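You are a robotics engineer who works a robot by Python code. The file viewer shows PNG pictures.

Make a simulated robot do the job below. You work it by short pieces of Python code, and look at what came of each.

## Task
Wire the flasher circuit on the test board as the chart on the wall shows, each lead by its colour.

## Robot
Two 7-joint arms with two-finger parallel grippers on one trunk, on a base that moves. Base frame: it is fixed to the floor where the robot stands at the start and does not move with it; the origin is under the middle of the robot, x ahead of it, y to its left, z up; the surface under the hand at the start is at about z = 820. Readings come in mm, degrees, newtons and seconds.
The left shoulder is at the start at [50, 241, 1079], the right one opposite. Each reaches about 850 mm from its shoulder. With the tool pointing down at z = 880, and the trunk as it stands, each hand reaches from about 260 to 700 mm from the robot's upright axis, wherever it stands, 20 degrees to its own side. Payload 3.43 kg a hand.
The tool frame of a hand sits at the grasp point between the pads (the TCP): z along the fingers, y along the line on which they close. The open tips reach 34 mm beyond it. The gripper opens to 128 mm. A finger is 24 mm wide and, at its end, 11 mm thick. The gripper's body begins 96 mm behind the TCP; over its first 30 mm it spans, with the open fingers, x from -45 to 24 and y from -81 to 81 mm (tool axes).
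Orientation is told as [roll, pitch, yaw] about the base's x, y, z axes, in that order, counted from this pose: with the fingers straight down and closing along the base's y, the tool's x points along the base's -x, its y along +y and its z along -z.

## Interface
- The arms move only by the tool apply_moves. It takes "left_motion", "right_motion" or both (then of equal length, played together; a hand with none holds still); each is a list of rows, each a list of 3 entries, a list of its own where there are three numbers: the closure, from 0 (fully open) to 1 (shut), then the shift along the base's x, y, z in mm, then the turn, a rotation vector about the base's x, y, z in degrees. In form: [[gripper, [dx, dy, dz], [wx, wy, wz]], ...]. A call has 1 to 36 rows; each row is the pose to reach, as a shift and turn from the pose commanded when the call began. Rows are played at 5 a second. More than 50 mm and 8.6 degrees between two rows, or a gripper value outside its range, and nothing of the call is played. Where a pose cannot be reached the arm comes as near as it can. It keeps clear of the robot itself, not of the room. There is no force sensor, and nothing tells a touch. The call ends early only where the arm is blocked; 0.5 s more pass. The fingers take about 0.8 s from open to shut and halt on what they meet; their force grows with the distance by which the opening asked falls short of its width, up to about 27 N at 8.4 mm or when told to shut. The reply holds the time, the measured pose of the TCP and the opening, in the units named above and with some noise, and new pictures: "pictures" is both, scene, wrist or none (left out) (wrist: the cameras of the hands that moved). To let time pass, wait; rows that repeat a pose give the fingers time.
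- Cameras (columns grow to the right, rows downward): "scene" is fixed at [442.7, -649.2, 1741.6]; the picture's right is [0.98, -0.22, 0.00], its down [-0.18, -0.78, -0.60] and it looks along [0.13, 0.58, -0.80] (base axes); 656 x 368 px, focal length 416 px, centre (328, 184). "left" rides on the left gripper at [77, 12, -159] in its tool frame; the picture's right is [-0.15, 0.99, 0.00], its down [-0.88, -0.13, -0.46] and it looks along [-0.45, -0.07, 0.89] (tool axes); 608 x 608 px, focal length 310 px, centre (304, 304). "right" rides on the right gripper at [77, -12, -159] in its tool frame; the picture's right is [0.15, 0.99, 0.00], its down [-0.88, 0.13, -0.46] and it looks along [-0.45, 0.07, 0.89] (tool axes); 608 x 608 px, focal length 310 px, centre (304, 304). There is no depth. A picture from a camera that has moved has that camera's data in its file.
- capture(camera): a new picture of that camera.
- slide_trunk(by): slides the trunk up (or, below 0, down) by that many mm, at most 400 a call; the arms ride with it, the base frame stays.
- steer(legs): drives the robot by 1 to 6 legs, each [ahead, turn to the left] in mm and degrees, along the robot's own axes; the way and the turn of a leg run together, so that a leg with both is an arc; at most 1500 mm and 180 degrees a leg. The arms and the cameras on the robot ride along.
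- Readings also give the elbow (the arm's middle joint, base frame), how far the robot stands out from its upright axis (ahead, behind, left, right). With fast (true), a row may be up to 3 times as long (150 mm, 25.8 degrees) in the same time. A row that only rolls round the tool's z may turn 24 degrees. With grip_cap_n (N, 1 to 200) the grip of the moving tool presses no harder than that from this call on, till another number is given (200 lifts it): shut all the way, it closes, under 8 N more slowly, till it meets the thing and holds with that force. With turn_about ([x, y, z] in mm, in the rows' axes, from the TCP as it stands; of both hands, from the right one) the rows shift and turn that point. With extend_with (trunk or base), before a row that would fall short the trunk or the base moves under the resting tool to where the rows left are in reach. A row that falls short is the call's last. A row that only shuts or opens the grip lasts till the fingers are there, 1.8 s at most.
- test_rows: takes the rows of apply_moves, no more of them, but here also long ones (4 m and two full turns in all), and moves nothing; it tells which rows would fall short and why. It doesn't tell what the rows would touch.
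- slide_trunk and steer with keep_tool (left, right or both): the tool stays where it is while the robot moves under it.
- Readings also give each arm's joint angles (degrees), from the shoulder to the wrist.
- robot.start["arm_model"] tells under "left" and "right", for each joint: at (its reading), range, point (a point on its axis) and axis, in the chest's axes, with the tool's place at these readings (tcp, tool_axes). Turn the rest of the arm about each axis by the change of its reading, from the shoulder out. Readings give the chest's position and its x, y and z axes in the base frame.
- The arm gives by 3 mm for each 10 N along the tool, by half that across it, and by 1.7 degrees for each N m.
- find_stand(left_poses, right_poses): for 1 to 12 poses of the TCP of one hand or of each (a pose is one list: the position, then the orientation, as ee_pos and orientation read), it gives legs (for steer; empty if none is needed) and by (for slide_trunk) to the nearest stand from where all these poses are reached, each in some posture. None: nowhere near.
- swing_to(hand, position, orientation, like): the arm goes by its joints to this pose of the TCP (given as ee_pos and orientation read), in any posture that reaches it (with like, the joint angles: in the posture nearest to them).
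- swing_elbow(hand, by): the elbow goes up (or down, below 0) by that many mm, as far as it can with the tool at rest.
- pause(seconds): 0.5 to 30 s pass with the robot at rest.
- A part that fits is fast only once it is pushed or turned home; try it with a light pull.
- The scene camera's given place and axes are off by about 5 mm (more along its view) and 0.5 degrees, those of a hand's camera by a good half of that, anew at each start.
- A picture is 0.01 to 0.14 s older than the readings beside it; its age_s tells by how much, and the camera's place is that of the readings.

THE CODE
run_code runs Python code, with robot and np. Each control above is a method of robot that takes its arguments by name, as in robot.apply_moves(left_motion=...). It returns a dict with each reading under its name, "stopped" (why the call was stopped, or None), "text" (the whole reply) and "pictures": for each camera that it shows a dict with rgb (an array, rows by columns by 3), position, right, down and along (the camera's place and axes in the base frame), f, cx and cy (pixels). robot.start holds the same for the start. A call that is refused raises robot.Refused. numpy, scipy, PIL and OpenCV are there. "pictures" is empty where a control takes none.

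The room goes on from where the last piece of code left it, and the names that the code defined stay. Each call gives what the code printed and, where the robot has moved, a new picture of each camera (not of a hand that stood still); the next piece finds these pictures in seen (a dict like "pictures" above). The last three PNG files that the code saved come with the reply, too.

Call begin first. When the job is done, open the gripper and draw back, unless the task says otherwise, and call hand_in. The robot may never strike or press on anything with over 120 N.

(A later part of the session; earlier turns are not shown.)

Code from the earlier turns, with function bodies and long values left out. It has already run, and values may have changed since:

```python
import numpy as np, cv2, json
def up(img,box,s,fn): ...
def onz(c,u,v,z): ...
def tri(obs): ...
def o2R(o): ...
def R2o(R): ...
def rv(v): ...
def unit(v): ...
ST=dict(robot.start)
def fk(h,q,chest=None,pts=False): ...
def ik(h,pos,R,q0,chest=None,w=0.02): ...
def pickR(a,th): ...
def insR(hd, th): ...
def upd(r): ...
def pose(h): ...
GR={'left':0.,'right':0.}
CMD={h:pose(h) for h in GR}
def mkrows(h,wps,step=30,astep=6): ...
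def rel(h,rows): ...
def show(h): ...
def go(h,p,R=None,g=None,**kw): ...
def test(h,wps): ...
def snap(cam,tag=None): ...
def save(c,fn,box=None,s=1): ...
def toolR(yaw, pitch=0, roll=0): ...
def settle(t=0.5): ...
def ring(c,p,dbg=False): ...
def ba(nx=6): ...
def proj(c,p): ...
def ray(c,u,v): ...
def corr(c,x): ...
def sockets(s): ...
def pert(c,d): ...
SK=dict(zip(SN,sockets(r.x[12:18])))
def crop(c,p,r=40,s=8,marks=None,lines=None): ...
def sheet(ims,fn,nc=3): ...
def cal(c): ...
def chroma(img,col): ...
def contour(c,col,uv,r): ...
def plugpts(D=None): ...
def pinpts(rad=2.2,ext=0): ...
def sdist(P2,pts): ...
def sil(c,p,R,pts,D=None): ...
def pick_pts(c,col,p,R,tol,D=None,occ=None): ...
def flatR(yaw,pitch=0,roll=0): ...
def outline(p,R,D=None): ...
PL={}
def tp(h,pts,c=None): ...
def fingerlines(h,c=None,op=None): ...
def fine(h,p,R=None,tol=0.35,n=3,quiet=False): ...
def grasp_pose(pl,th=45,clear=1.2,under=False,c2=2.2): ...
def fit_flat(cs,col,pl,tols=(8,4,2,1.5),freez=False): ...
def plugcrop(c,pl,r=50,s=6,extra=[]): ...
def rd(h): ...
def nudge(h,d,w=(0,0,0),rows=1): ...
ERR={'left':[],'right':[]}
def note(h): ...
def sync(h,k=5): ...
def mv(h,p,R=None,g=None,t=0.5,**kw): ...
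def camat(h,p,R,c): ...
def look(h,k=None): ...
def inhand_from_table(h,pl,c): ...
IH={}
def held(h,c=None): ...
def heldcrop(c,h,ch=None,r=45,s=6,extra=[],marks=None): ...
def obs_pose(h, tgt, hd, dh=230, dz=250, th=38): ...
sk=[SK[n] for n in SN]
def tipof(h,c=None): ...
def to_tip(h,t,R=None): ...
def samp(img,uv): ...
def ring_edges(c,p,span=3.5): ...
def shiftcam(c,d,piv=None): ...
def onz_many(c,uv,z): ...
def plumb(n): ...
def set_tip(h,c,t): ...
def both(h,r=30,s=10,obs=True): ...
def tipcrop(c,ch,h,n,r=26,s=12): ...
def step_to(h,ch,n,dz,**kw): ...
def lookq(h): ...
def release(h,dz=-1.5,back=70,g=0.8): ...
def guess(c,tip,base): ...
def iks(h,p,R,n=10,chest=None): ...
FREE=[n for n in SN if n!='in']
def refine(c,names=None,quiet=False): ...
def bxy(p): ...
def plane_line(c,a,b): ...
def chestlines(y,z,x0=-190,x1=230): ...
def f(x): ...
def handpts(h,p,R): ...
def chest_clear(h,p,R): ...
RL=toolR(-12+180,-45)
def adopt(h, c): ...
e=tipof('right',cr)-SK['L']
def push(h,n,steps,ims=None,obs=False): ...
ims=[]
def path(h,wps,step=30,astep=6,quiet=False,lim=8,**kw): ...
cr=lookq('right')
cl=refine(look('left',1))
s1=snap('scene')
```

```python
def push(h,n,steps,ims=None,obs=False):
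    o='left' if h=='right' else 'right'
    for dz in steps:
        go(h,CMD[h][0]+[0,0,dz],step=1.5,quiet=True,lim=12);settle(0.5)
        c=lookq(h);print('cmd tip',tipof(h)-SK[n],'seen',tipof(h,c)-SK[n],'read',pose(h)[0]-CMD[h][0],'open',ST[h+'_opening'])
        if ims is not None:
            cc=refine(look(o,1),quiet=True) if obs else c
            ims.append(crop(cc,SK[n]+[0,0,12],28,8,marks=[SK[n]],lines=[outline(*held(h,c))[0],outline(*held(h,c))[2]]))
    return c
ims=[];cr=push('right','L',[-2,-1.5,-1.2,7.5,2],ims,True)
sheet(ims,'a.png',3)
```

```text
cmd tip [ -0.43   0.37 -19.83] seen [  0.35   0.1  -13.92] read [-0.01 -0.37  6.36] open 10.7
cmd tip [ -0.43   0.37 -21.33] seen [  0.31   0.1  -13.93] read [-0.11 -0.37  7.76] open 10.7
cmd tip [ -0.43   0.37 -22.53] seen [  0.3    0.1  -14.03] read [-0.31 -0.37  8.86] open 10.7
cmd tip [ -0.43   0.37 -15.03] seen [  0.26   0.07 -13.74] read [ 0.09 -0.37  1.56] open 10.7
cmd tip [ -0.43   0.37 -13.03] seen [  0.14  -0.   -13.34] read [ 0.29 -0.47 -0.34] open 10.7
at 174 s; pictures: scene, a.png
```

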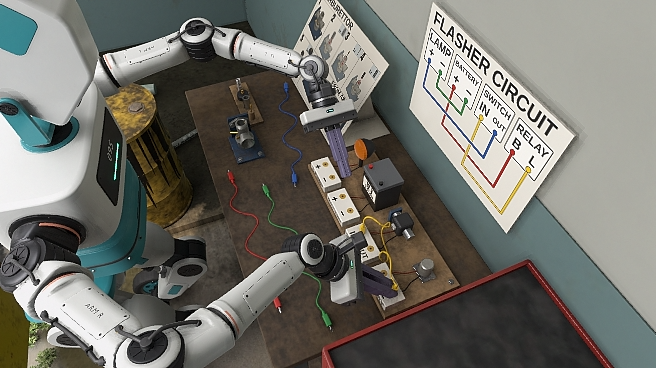

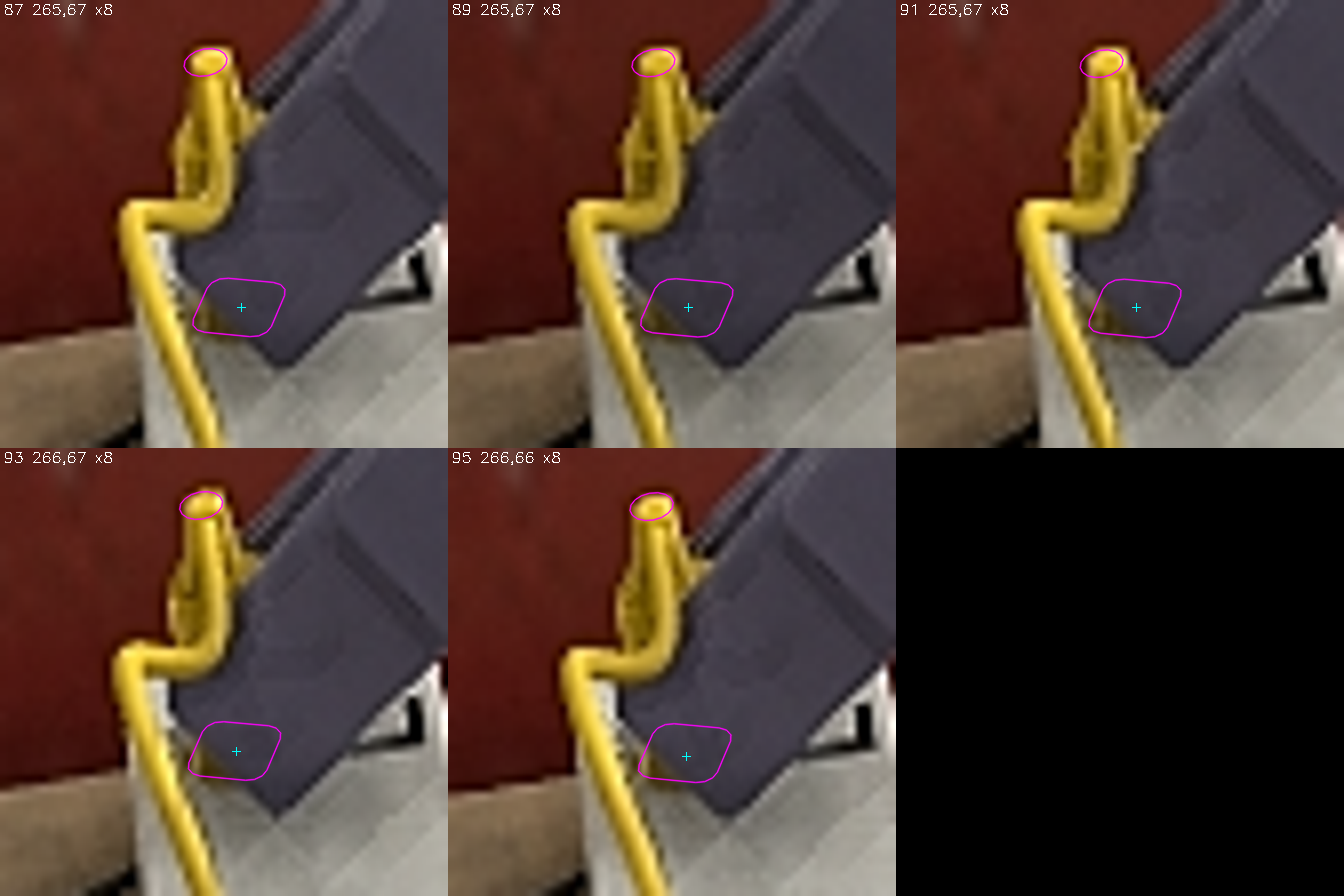

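```python
push('right','L',[-5.5,3.5])
release('right',dz=0,back=75)
cr=refine(look('right',1));cl=refine(look('left',1))
def seatR(hd): return np.c_[[0,0,-1.],np.cross([-np.cos(np.radians(hd)),-np.sin(np.radians(hd)),0],[0,0,-1.]),[-np.cos(np.radians(hd)),-np.sin(np.radians(hd)),0]]
def seatcrop(c,n,hd,r=36,s=8,model=True): return crop(c,SK[n]+[0,0,16],r,s,lines=outline(SK[n],seatR(hd)) if model else None)
sheet([seatcrop(cl,'L',-12),seatcrop(cr,'L',-12),seatcrop(cl,'in',0),seatcrop(cl,'L',-12,model=False),seatcrop(cr,'L',-12,model=False),seatcrop(cl,'in',0,model=False)],'a.png',3)
```

```text
cmd tip [ -0.43   0.37 -18.53] seen [  0.33   0.1  -13.96] read [-0.01 -0.37  5.06] open 10.7
cmd tip [ -0.43   0.37 -15.03] seen [  0.31   0.12 -13.88] read [ 0.09 -0.37  1.56] open 10.7
right at [ 600.44 -313.7   944.87] err [-1.04  1.5   0.93  0.15  0.38 -0.23] open 25.8 chest z 1081.5
right 98 shift [ 0.65 -1.2  -0.39 -0.02 -0.03 -0.12 -0.1 ] {'bat-': 40, 'out': 40, 'B': 40} rms 0.05
left 99 shift [-0.01  0.45 -0.76  0.14 -0.    0.02  0.02] {'bat-': 22, 'out': 20, 'B': 29} rms 0.10
at 180 s; pictures: scene, right, a.png
```

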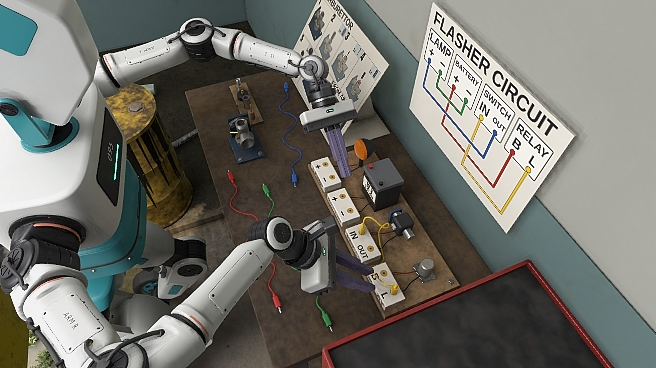

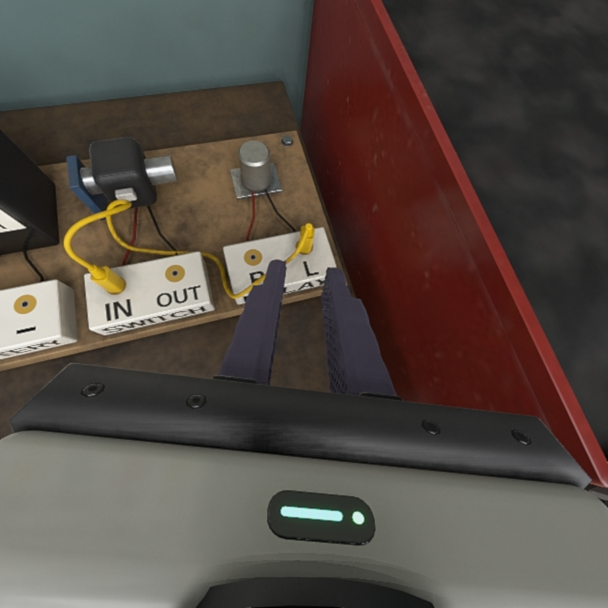

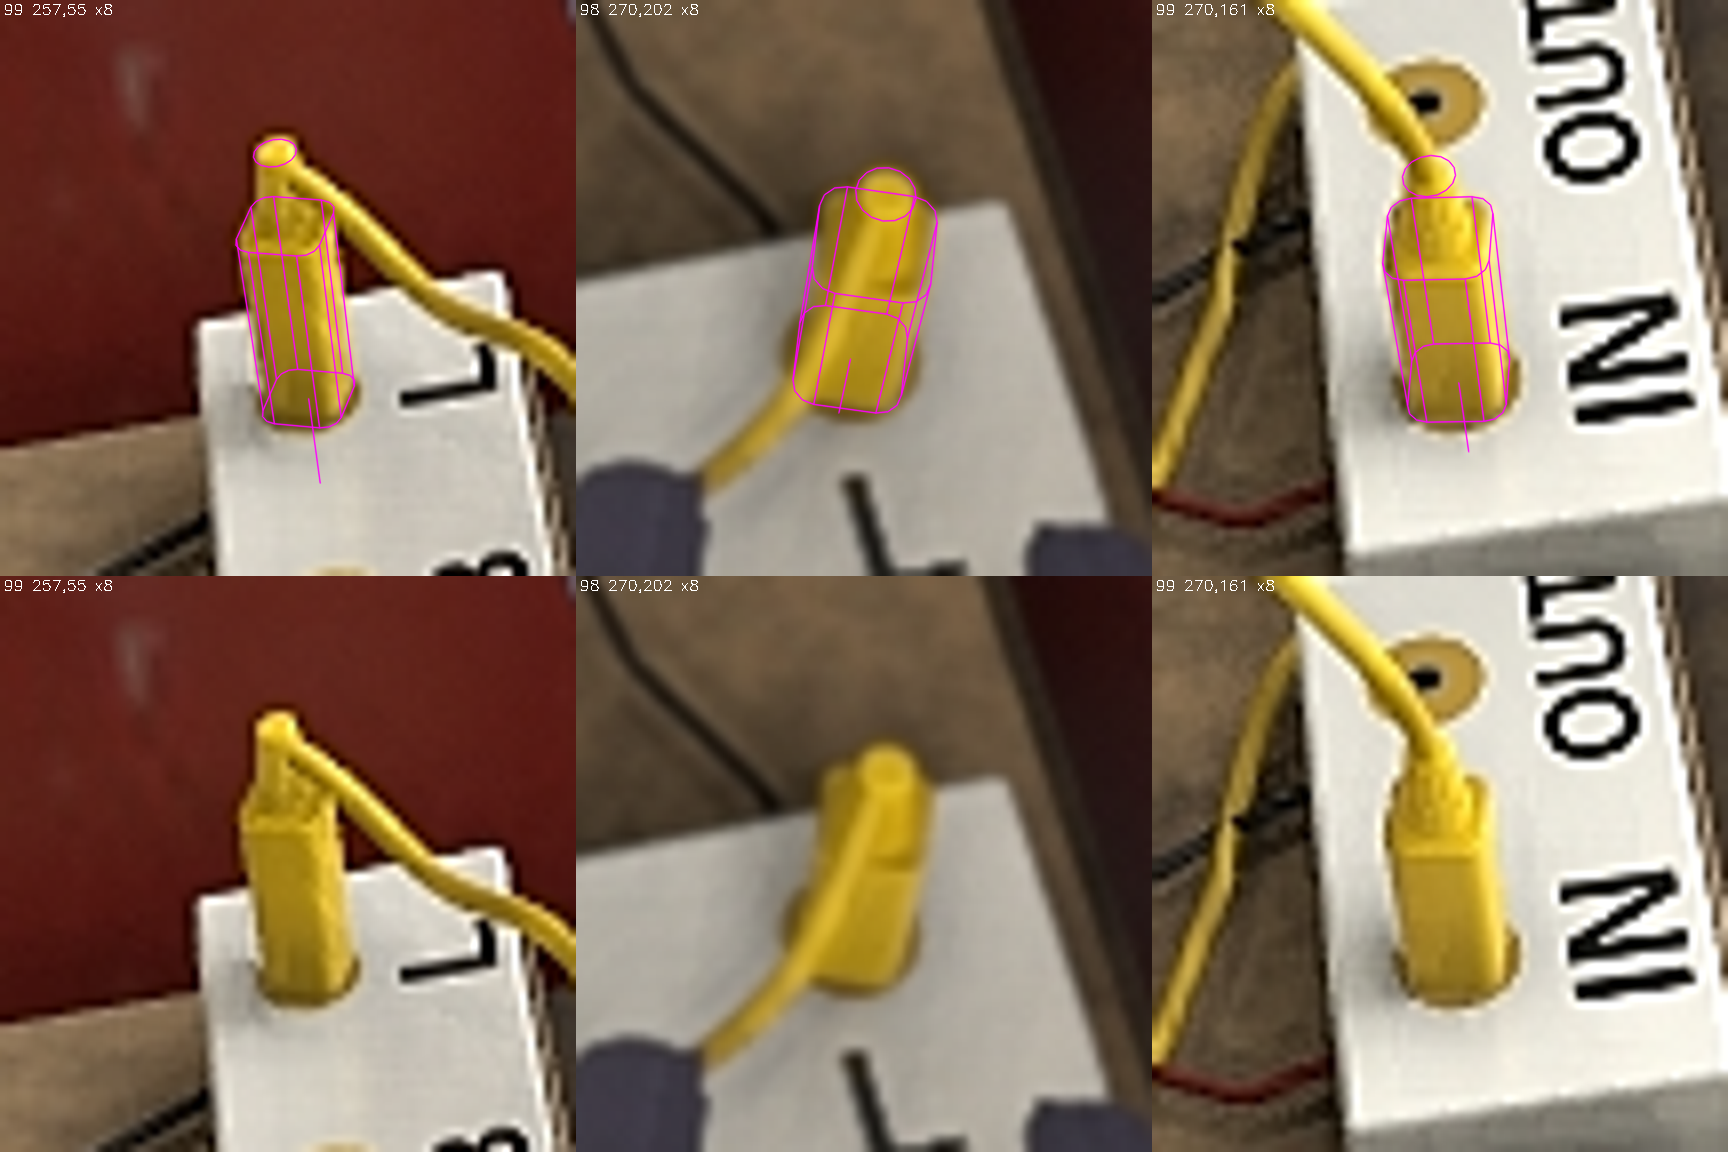

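```python
def park_left():
    wl=[(CMD['left'][0]+[-30,40,80],None),((450,280,1090),toolR(70,-15))]
    path('left',wl,quiet=True)
park_left()
def approach(h,pl,col,under,via,th=45,g=0.75):
    p,R=grasp_pose(pl,th,under=under)
    w=[(a,b,g) for a,b in via]+[(p+[0,0,70],R,g)]
    r=test(h,w+[(p,R)])
    assert 'every row' in r['text']
    path(h,w);settle();ERR[h]=[];note(h)
    for dz in (40,22):
        mv(h,p+[0,0,dz],R,step=15);c=look(h,3);pl=fit_flat([c],col,pl);p,R=grasp_pose(pl,th,under=under)
    sync(h,3);mv(h,p+[0,0,10],R,step=10);c=look(h,4);pl=fit_flat([c],col,pl)
    sheet([plugcrop(c,pl,50,7,extra=fingerlines(h,{'pose':{h:c['hand']}}))],'a.png',1)
    return pl
pl=approach('right',PL['gL'],'g',False,[((530,-270,1010),toolR(190,-35)),((480,-120,1000),toolR(240,-35))])
```

```text
every row is in reach
right pos [447.1  12.  923.4] ori [0.2, 45.0, -77.6] err [-1.57  0.98  0.77] [ 0.  -0.1  0.1] open 31.7 q [95.8, 34.6, -96.2, 94.8, -50.3, 55.8, -54.6] elb [312.6, -401.3, 1105.7] chest [-0.4, -0.2, 1081.6]
right at [448.67  11.02 892.63] err [-0.77 -0.32  0.87  0.08  0.09  0.07] open 31.7 chest z 1081.6
fit [439.69  47.21 102.11 825.3 ] n [98] rms 0.19
right at [446.97  13.25 874.63] err [0.73 1.55 0.17 0.08 0.09 0.16] open 31.7 chest z 1081.6
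fit [439.59  47.17 101.98 825.3 ] n [107] rms 0.21
right at [446.8   13.2  862.63] err [ 1.2  -1.2  -0.13 -0.01  0.07 -0.31] open 31.7 chest z 1081.6
fit [440.11  47.77 102.05 825.3 ] n [119] rms 0.20
at 193 s; pictures: scene, right, left, a.png
```

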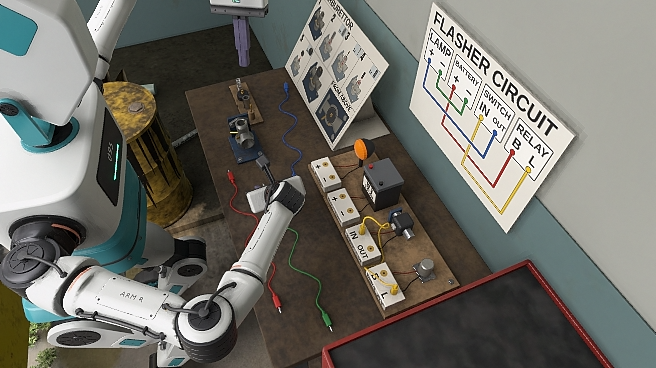

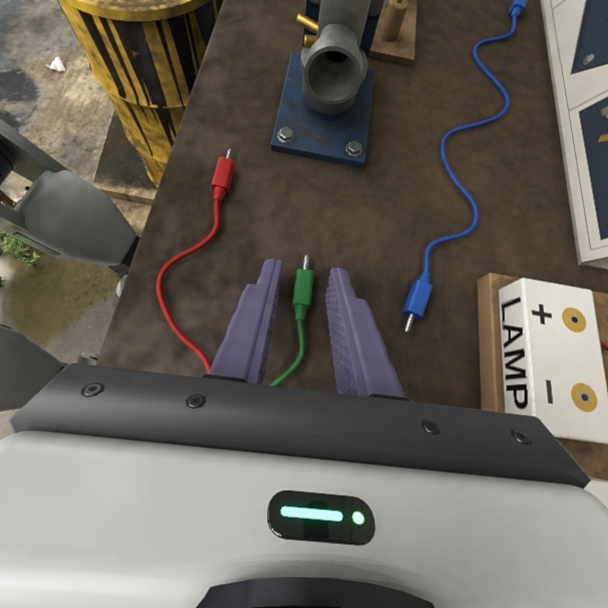

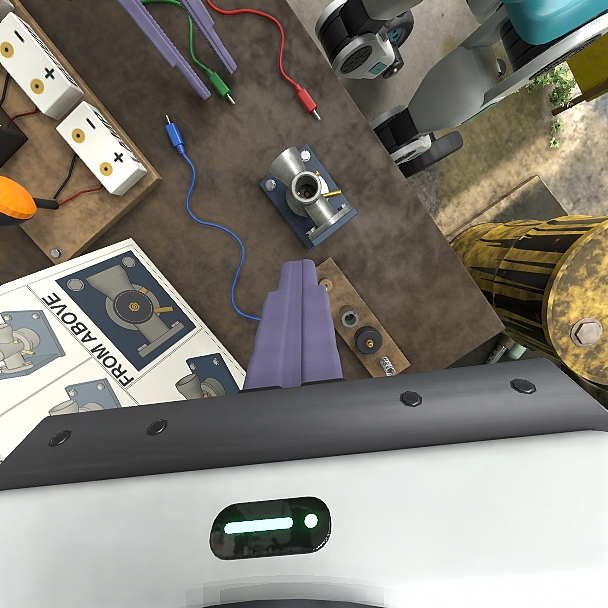

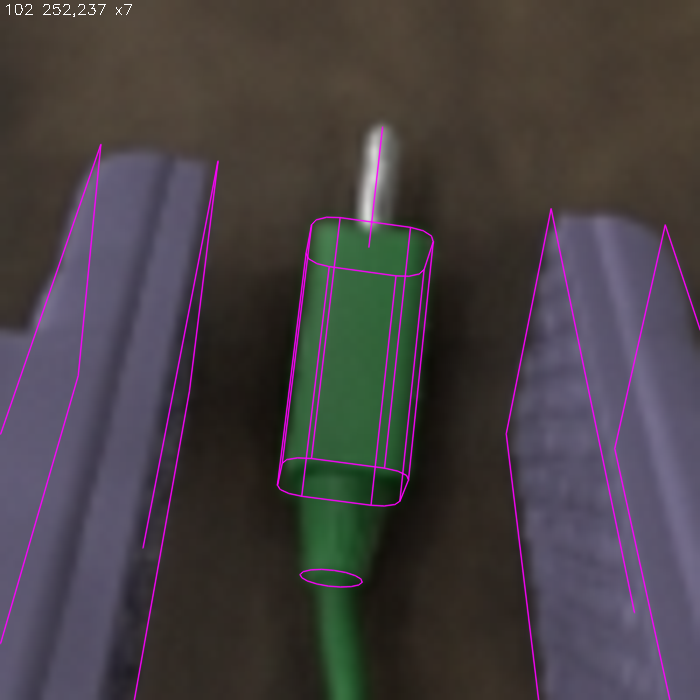

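```python
def grasp(h,pl,col,under=False,th=45,refit=True):
    p,R=grasp_pose(pl,th,under=under,c2=2.6)
    mv(h,p+[0,0,3],R,step=5);mv(h,p,R,step=3)
    c1=look(h,4)
    if refit: pl=fit_flat([c1],col,pl,tols=(4,2,1.5))
    o,Rr=inhand_from_table(h,pl,c1);print('in hand',o)
    s=1 if not under else -1;t=np.radians(th)
    a=np.array([s*np.cos(t),0,np.sin(t)]);n=np.array([s*np.sin(t),0,-np.cos(t)])
    o[1]=-0.2;IH[h]=(o,np.c_[a,np.cross(n,a),n])
    mv(h,p,R,g=1.0);c2=look(h)
    mv(h,p+[0,0,30],R,step=10);c3=look(h)
    sheet([heldcrop(c,h,r=40,s=6) for c in(c1,c2,c3)],'g.png')
grasp('right',pl,'g')
R=toolR(9.5,45)
wr=[((460,10,930),toolR(-68,-33)),((490,5,950),toolR(-45,-5)),((520,0,955),toolR(-15,25)),(to_tip('right',SK['lamp-']+[-45,0,45],R),R)]
test('right',wr);path('right',wr,step=20,astep=5);settle();ERR['right']=[];note('right')
p,R=obs_pose('left',SK['lamp-'],-78,250,260,42);print(p)
wl=[(p+[-40,20,70],toolR(95,-35)),(p,R)]
test('left',wl);path('left',wl);settle();ERR['left']=[];note('left')
cl=refine(look('left',1));cr=lookq('right')
sheet([heldcrop(cl,'right',cr,r=45,s=8,marks=sk),heldcrop(cr,'right',r=45,s=8,marks=sk)],'a.png',2)
```

```text
right at [447.44  13.42 855.63] err [-0.74 -1.62  0.47 -0.1  -0.02 -0.45] open 31.7 chest z 1081.6
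right at [447.44  13.42 852.63] err [ 0.66 -0.82  0.27  0.    0.   -0.25] open 31.7 chest z 1081.6
fit [440.96  46.92 101.91 825.3 ] n [122] rms 0.17
in hand [ 5.31  0.02 44.14]
right at [447.44  13.42 852.63] err [ 0.76 -0.82  0.37  0.03 -0.14 -0.49] open 10.5 chest z 1081.6
right at [447.44  13.42 882.63] err [ 2.26 -1.72 -0.43  0.01 -0.07 -0.42] open 10.5 chest z 1081.6
every row is in reach
right pos [552.5   6.4 952.1] ori [0.3, -45.0, 9.5] err [ 1.82 -1.48 -0.69] [0.2 0.  0.2] open 10.5 q [119.4, 13.5, -114.9, 104.7, -114.4, 60.6, -87.0] elb [321.2, -295.5, 1225.9] chest [1.0, -0.4, 1082.1]
[593.07 212.89 952.28]
every row is in reach
left pos [593.3 213.6 951.9] ori [0.4, 42.1, 102.3] err [ 0.23  0.71 -0.38] [-0.2  0.3  0. ] open 0.0 q [105.7, 45.9, -109.0, 67.5, -38.7, 67.7, -67.3] elb [274.2, 453.1, 1136.7] chest [-0.0, 0.6, 1081.6]
left 106 shift [ 0.22  0.69 -0.8   0.04 -0.02 -0.05  0.02] {'lamp+': 40, 'lamp-': 40, 'bat+': 39, 'bat-': 40} rms 0.09
at 207 s; pictures: scene, right, left, g.png, a.png
```

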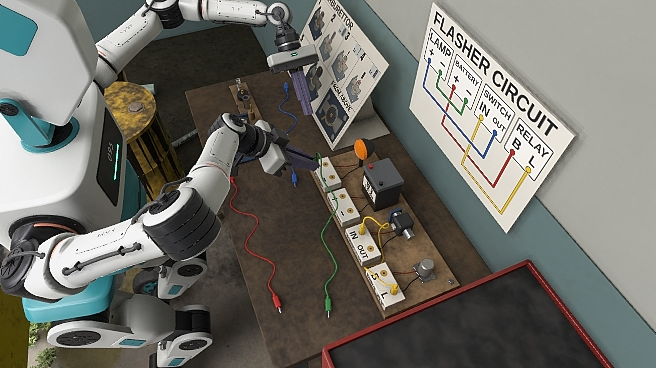

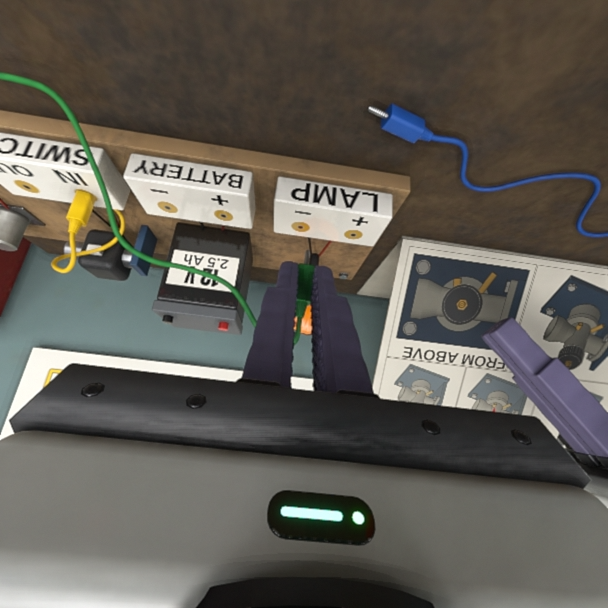

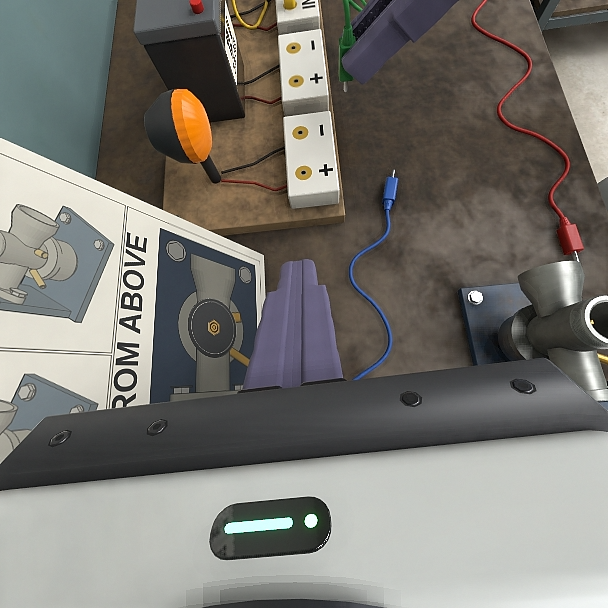

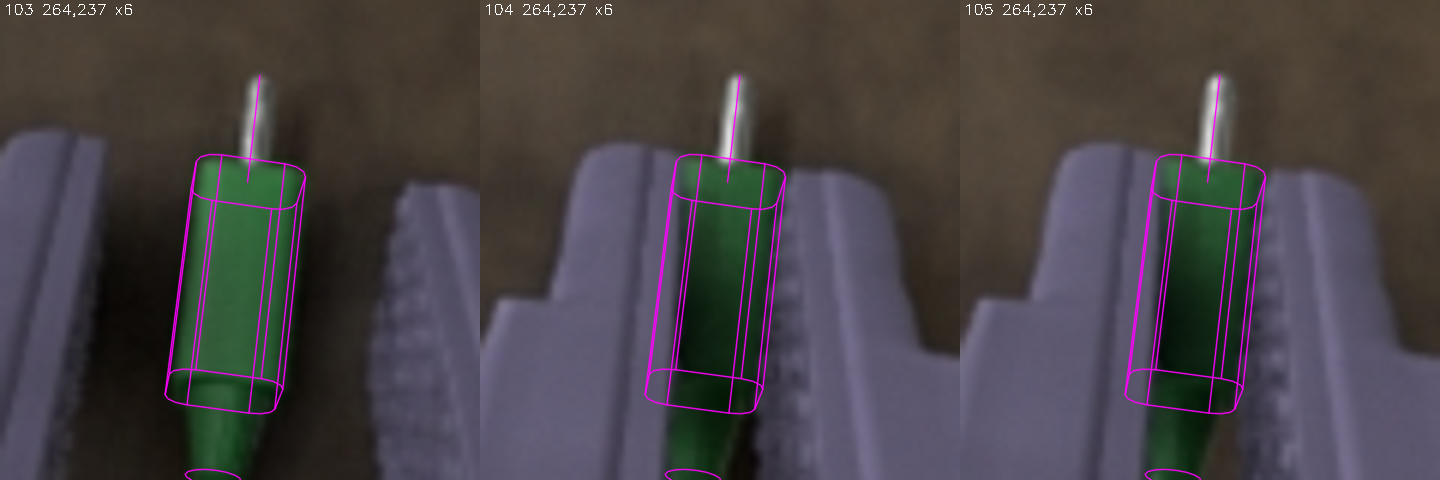

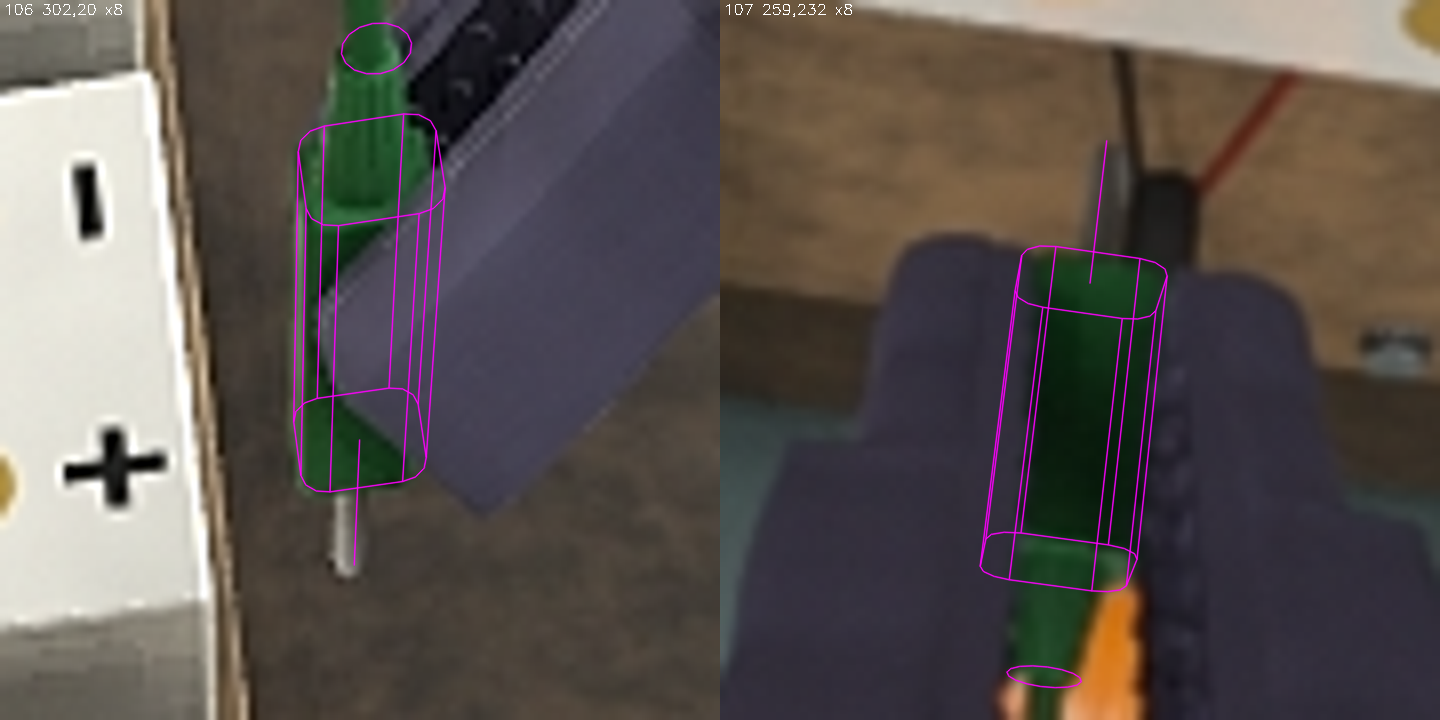

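```python
t,res=tri([(cl,302+346/8,20+574/8),(cr,259+387/8,232+141/8)]);print(res);set_tip('right',cr,t)
print(adopt('right',cr))
def hover(h,n,dz=7,obs=True):
    o='left' if h=='right' else 'right'
    path(h,[(to_tip(h,SK[n]+[0,0,dz+18]),None),(to_tip(h,SK[n]+[0,0,dz]),None)],step=10,quiet=True);settle();note(h)
    ch=lookq(h);co=refine(look(o,1)) if obs else ch;print('tip',tipof(h,ch)-SK[n])
    sheet([tipcrop(co,ch,h,n,30,11),tipcrop(ch,ch,h,n,30,11)],'a.png',2)
    return ch,co
cr,cl=hover('right','lamp-')
```

```text
[array([-0.1, -0.2]), array([ 0.1, -0.1])]
in-hand change [-0.27  0.17  1.07]
[ 0.49 -2.19 -0.24]
left 109 shift [ 0.25  0.81 -0.44  0.06 -0.01 -0.07  0.04] {'lamp+': 40, 'lamp-': 38} rms 0.11
tip [0.3  0.46 7.28]
at 210 s; pictures: scene, right, a.png
```

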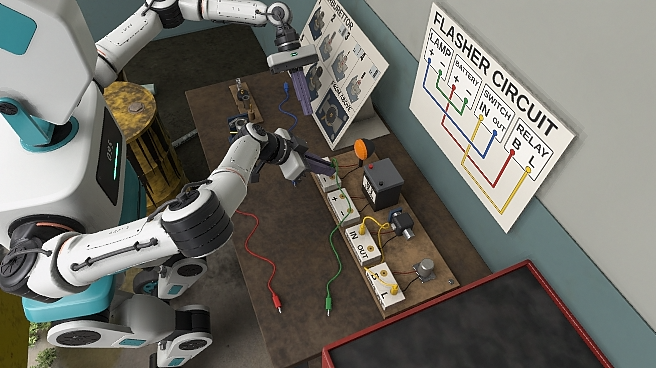

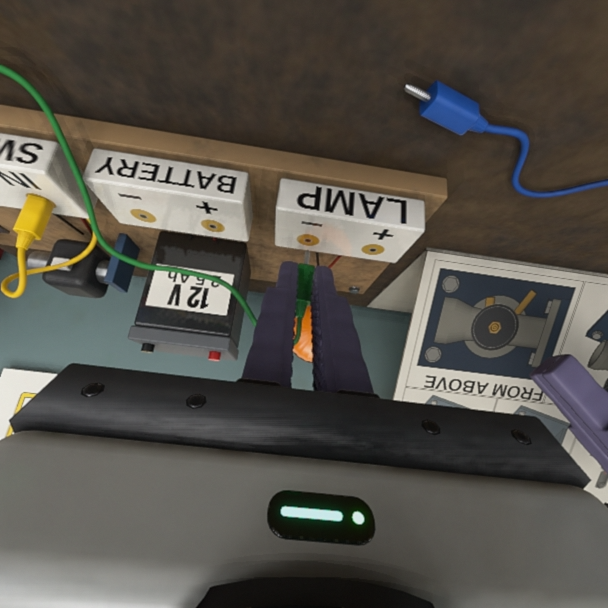

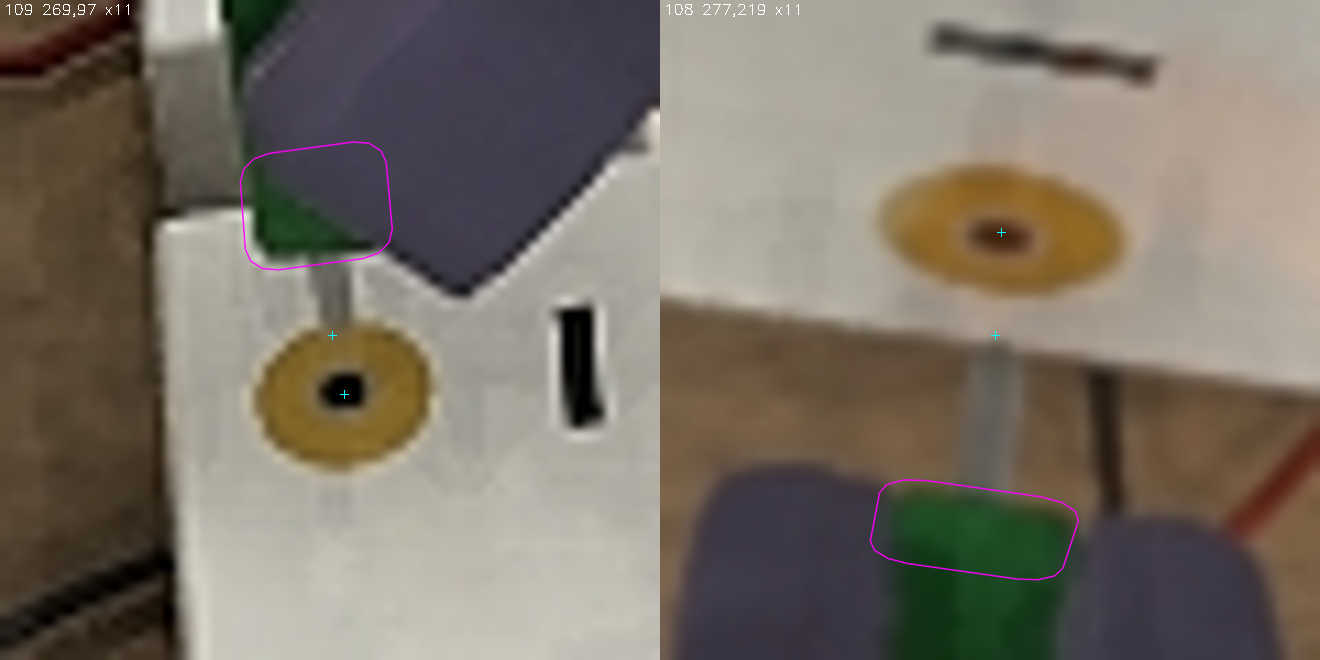

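```python
t,res=tri([(cl,269+335/11,97+331/11),(cr,277+336/11,219+337/11)]);print(res);set_tip('right',cr,t)
def enter(h,n,ch,obs=True):
    o='left' if h=='right' else 'right'
    step_to(h,ch,n,2,step=3)
    for k in range(3):
        ch=lookq(h);e=tipof(h,ch)-SK[n];print('tip',e)
        if np.hypot(*e[:2])<0.8: break
        mv(h,CMD[h][0]-[e[0]*.8,e[1]*.8,0])
    co=refine(look(o,1),quiet=True) if obs else ch
    ims=[tipcrop(co,ch,h,n,22,10),tipcrop(ch,ch,h,n,22,10)]
    if np.hypot(*e[:2])<0.8:
        mv(h,CMD[h][0]+[-e[0]*.8,-e[1]*.8,-1]);mv(h,CMD[h][0]+[0,0,-3-e[2]],step=1.5)
        ch=lookq(h);co=refine(look(o,1),quiet=True) if obs else ch;print('tip',tipof(h,ch)-SK[n])
        ims+=[tipcrop(co,ch,h,n,22,10),tipcrop(ch,ch,h,n,22,10)]
    sheet(ims,'a.png',4);return ch
cr=enter('right','lamp-',cr)
```

```text
[array([0. , 0.1]), array([-0.1,  0.1])]
in-hand change [-0.04 -0.04 -0.44]
move [-0.03 -0.37 -5.61]
right at [594.76   7.18 909.74] err [-0.16  0.62  0.56  0.14 -0.38  0.17] open 10.5 chest z 1083.8
tip [-0.14 -0.48  1.3 ]
right at [594.87   7.56 908.74] err [ 0.13  0.64  0.16  0.14 -0.38  0.17] open 10.5 chest z 1083.8
right at [594.87   7.56 904.44] err [ 0.43  1.34  1.46  0.01 -0.5   0.13] open 10.5 chest z 1083.8
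tip [ 0.13 -0.24 -2.51]
at 213 s; pictures: scene, right, a.png
```

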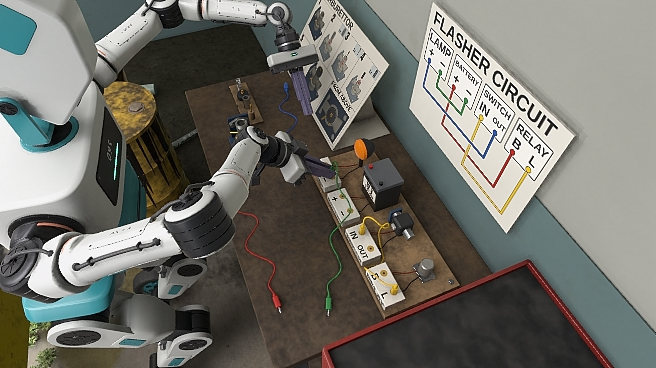

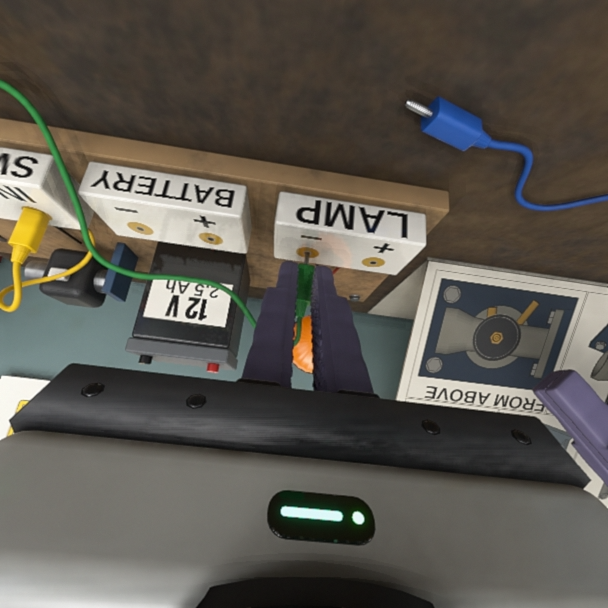

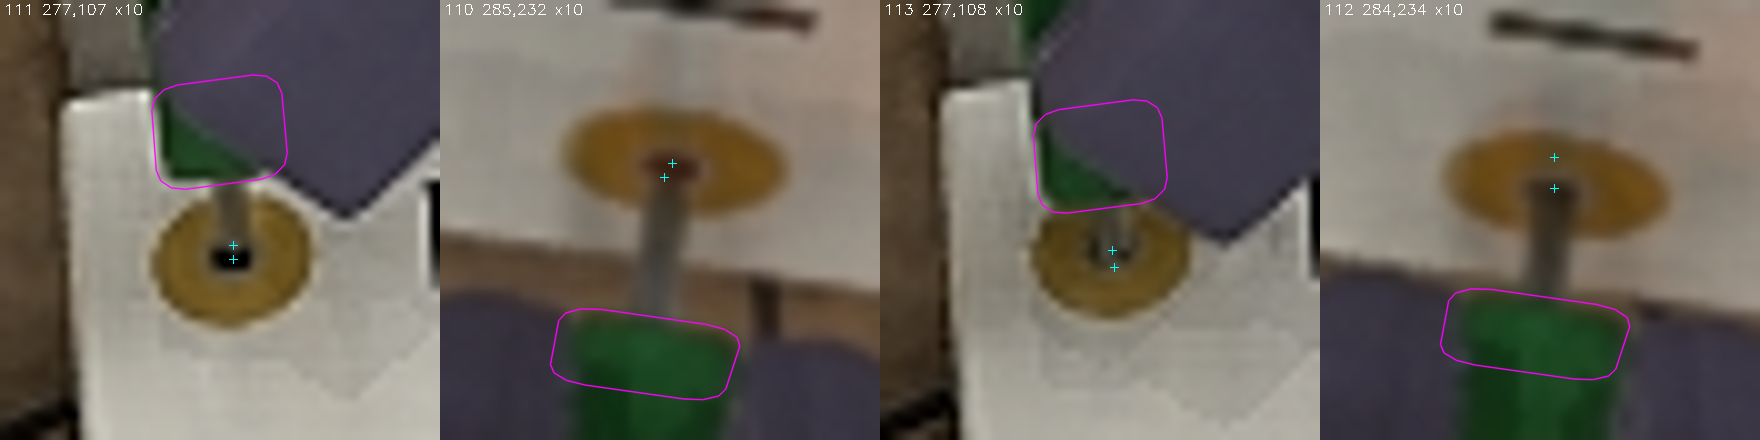

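```python
FREE.remove('lamp-')
def seat(h,n,obs=False):
    ims=[];z0=CMD[h][0][2];c=lookq(h);d0=(tipof(h,c)-SK[n])[2];last=d0
    for dz in [-4,-4,-3,-2,-1.5,-1.5,-1.5,-1.5,-1.5]:
        c=push(h,n,[dz],ims,obs);d=(tipof(h,c)-SK[n])[2];lag=d-(d0+CMD[h][0][2]-z0)
        if d<-13.2 and last-d<0.3: print('bottomed',d,'lag',lag);break
        if lag>9.5: print('lag too large',lag);sheet(ims[-4:],'a.png',4);return False
        last=d
    else:
        sheet(ims[-4:],'a.png',4);return False
    push(h,n,[lag+1.5],ims,obs);push(h,n,[-5.5,4],ims,obs)
    sheet(ims[-4:],'a.png',4);return True
ok=seat('right','lamp-');print(ok)
```

```text
cmd tip [-0.19 -0.08 -7.57] seen [ 0.2  -0.2  -4.86] read [0.43 0.84 3.76] open 10.5
cmd tip [ -0.19  -0.08 -11.57] seen [ 0.12 -0.12 -8.37] read [0.43 1.64 2.46] open 10.5
cmd tip [ -0.19  -0.08 -14.57] seen [ 0.22 -0.07 -9.55] read [-0.07  1.24  4.86] open 10.5
cmd tip [ -0.19  -0.08 -16.57] seen [  0.17  -0.06 -10.11] read [-0.27  0.94  8.46] open 10.5
cmd tip [ -0.19  -0.08 -18.07] seen [  0.18  -0.09 -13.38] read [1.13 1.54 5.06] open 10.5
cmd tip [ -0.19  -0.08 -19.57] seen [  0.19  -0.09 -14.11] read [0.73 1.04 6.46] open 10.5
cmd tip [ -0.19  -0.08 -21.07] seen [  0.19  -0.09 -14.12] read [0.63 1.04 7.96] open 10.5
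bottomed -14.11898030258601 lag 5.889089645098011
cmd tip [ -0.19  -0.08 -13.68] seen [  0.1   -0.12 -14.12] read [1.13 1.34 0.87] open 10.5
cmd tip [ -0.19  -0.08 -19.18] seen [  0.11  -0.13 -14.14] read [0.83 1.34 6.17] open 10.5
cmd tip [ -0.19  -0.08 -15.18] seen [  0.11  -0.11 -14.14] read [1.13 1.34 2.37] open 10.5
True
at 226 s; pictures: scene, right, a.png
```

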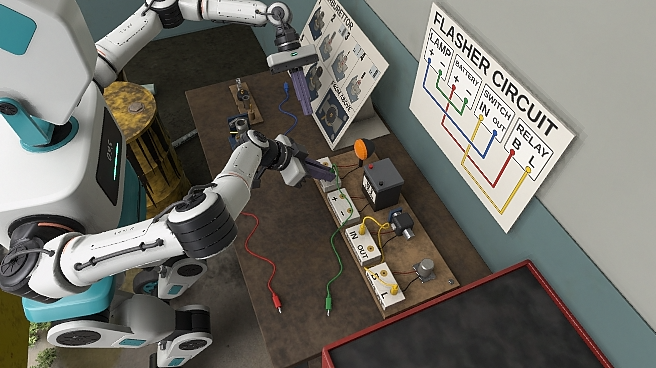

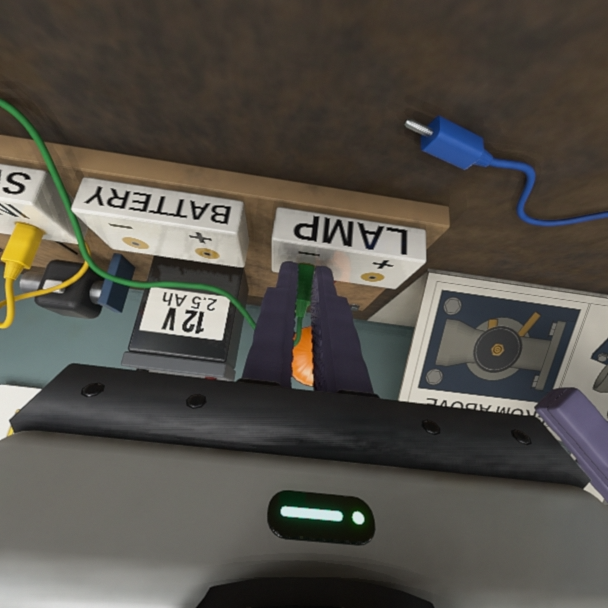

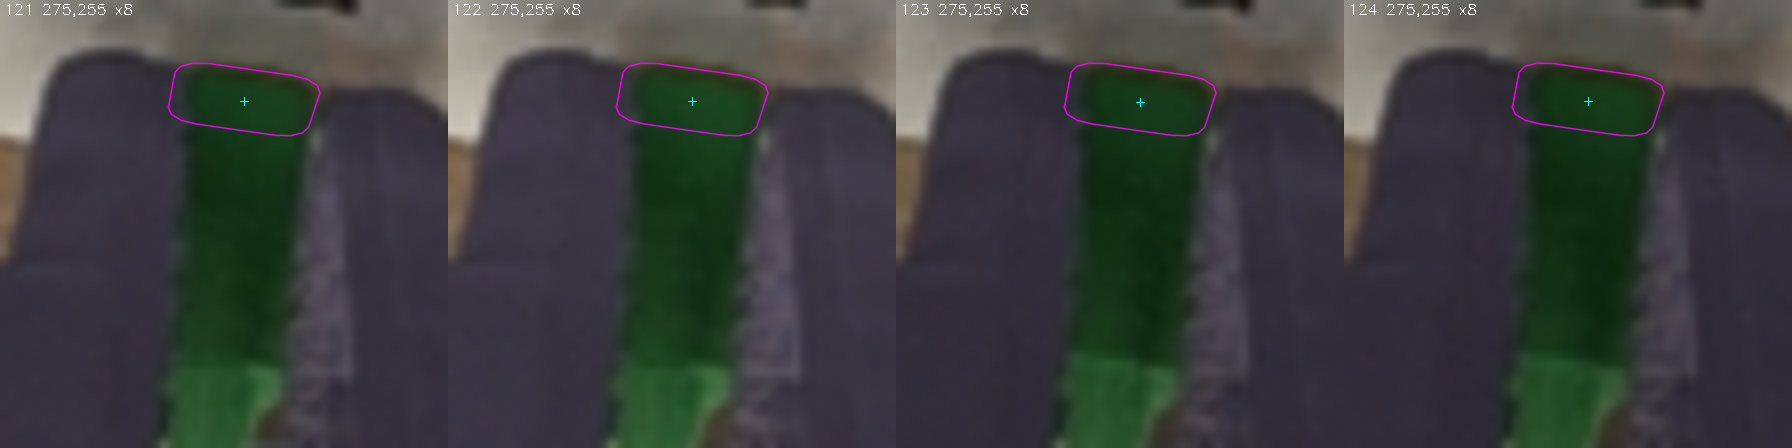

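```python
release('right',dz=0.5,back=70)
cl=refine(look('left',1))
wr=[((520,-100,1010),toolR(5,25)),((560,-230,990),toolR(0,10))]
path('right',wr);settle();ERR['right']=[];note('right')
cr=refine(look('right',1));save(cr,'b.png',(0,0,608,400),2)
sheet([seatcrop(cl,'lamp-',9.5),seatcrop(cl,'lamp-',9.5,model=False)],'a.png',2)
```

```text
right at [546.05  -0.61 942.83] err [ 0.05  1.81  1.77  0.09 -0.09  0.07] open 25.4 chest z 1083.9
left 125 shift [ 0.23  0.71 -0.61  0.05 -0.03 -0.07  0.01] {'lamp+': 40, 'bat+': 25, 'bat-': 25} rms 0.12
right pos [ 559.8 -229.   992.6] ori [0.4, -10.2, 0.1] err [-0.2  1.   2.6] [ 0.4 -0.2  0.2] open 25.4 q [120.6, 36.4, -111.8, 80.9, -72.0, 83.4, -139.7] elb [278.8, -410.2, 1206.7] chest [0.4, -0.1, 1082.9]
right 126 shift [ 0.6  -0.94 -0.72 -0.12 -0.02 -0.05 -0.16] {'lamp+': 40, 'bat+': 40, 'bat-': 40, 'out': 40, 'B': 19} rms 0.10
at 233 s; pictures: scene, right, b.png, a.png
```

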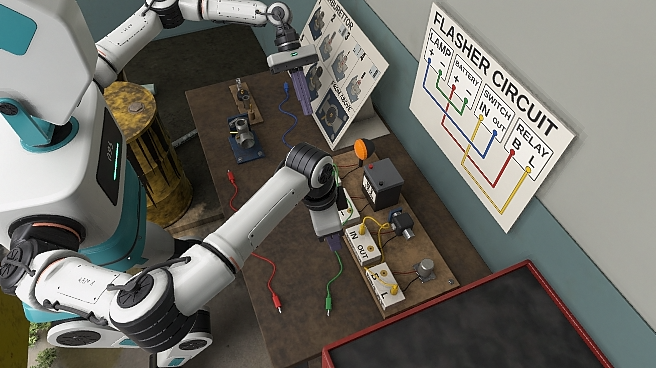

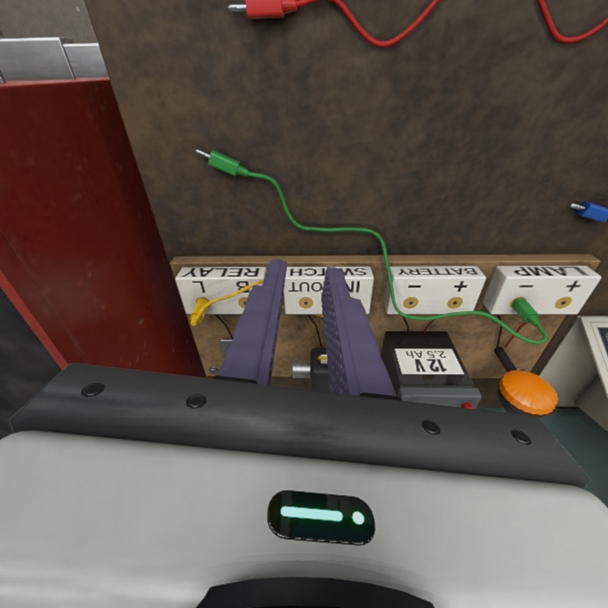

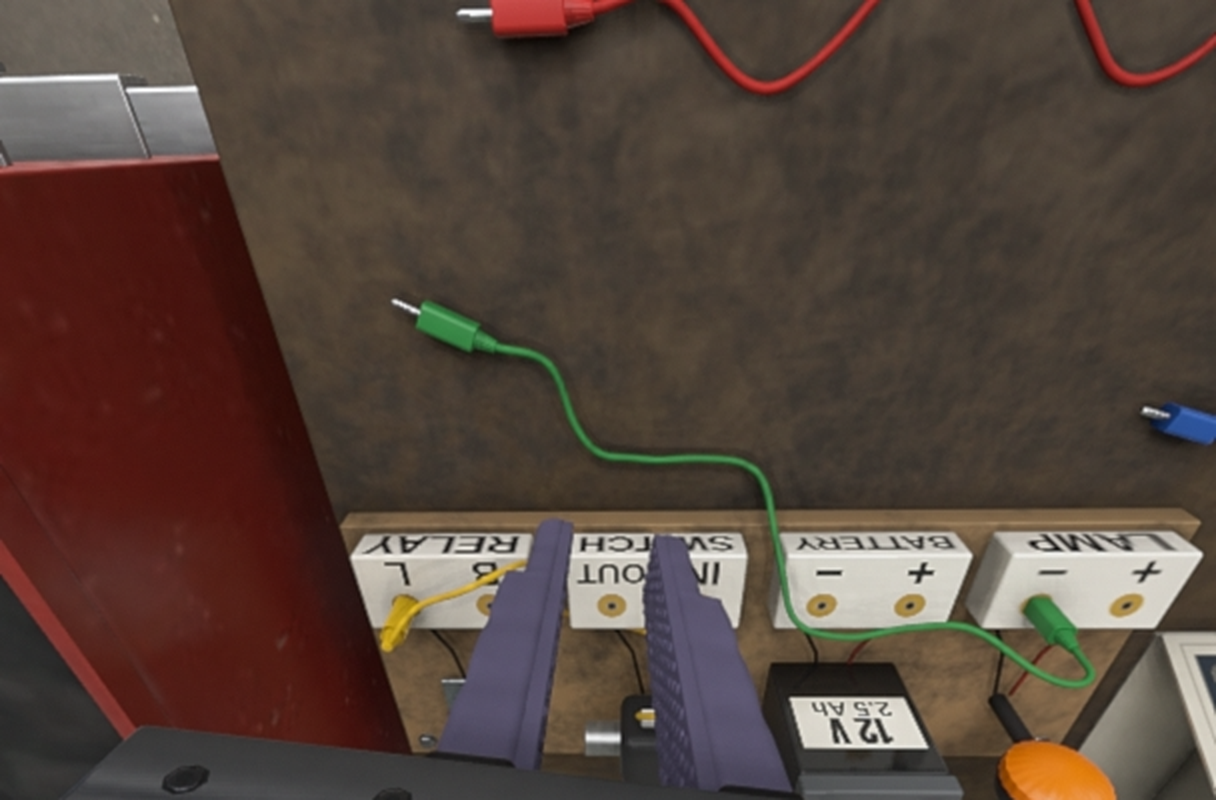

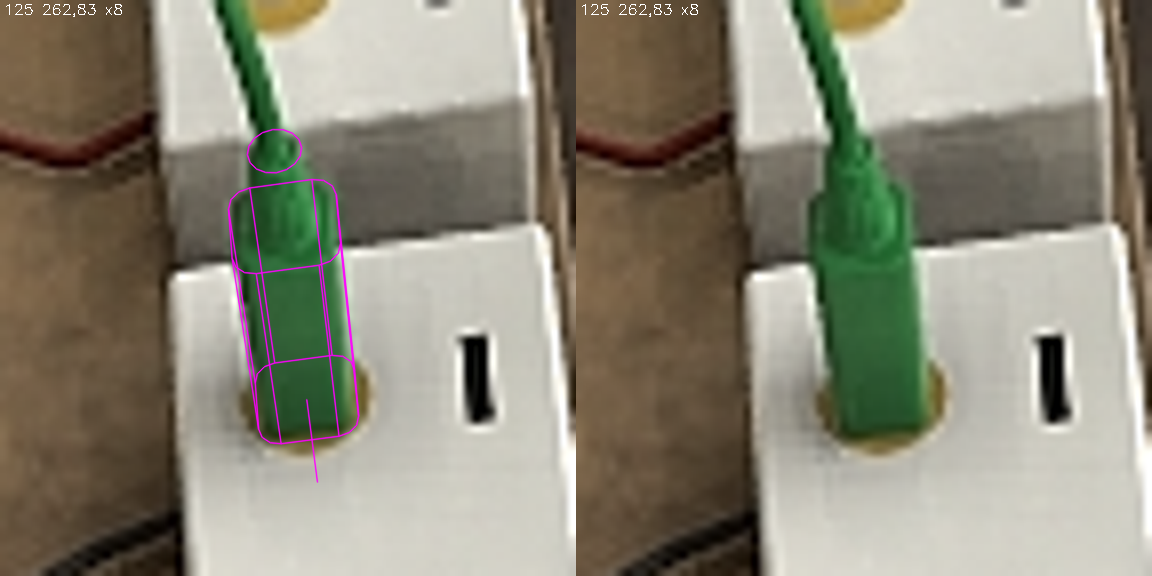

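```python
pl=guess(cr,(196,150.5),(249,174));pl=fit_flat([cr],'g',pl);sheet([plugcrop(cr,pl,40,8)],'a.png',1)
for th in(45,50):
  for h,under in(('right',True),('left',False)):
    p,R=grasp_pose(pl,th,under=under);print(th,h,p,iks(h,p,R,5),ik(h,p,R,ST[h+'_joint angles']))
```

```text
len 50.90931667802013
fit [ 532.7  -326.04 -104.78  825.3 ] n [108] rms 0.18
45 right [ 541.56 -292.46  852.63] [array([  93.79,   15.89, -111.46,   59.86, -101.34,  112.03,  -35.36])] (array([  93.79,   15.89, -111.46,   59.86, -101.34,  112.03,  -35.36]), np.float64(0.02268411757986915))
45 left [ 541.56 -292.46  852.63] [] (array([ 81.95, -23.  , -89.96,  24.14, -54.79,  55.77, -69.28]), np.float64(30.44831575554932))
50 right [ 541.87 -291.27  851.15] [array([  92.49,   12.27, -113.71,   55.89, -102.83,  114.05,  -36.29])] (array([  92.49,   12.27, -113.71,   55.89, -102.83,  114.05,  -36.29]), np.float64(0.02630420956407426))
50 left [ 541.87 -291.27  851.15] [] (array([ 80.46, -23.  , -89.9 ,  21.68, -49.18,  55.76, -74.61]), np.float64(27.333819240004175))
at 233 s; pictures: a.png
```

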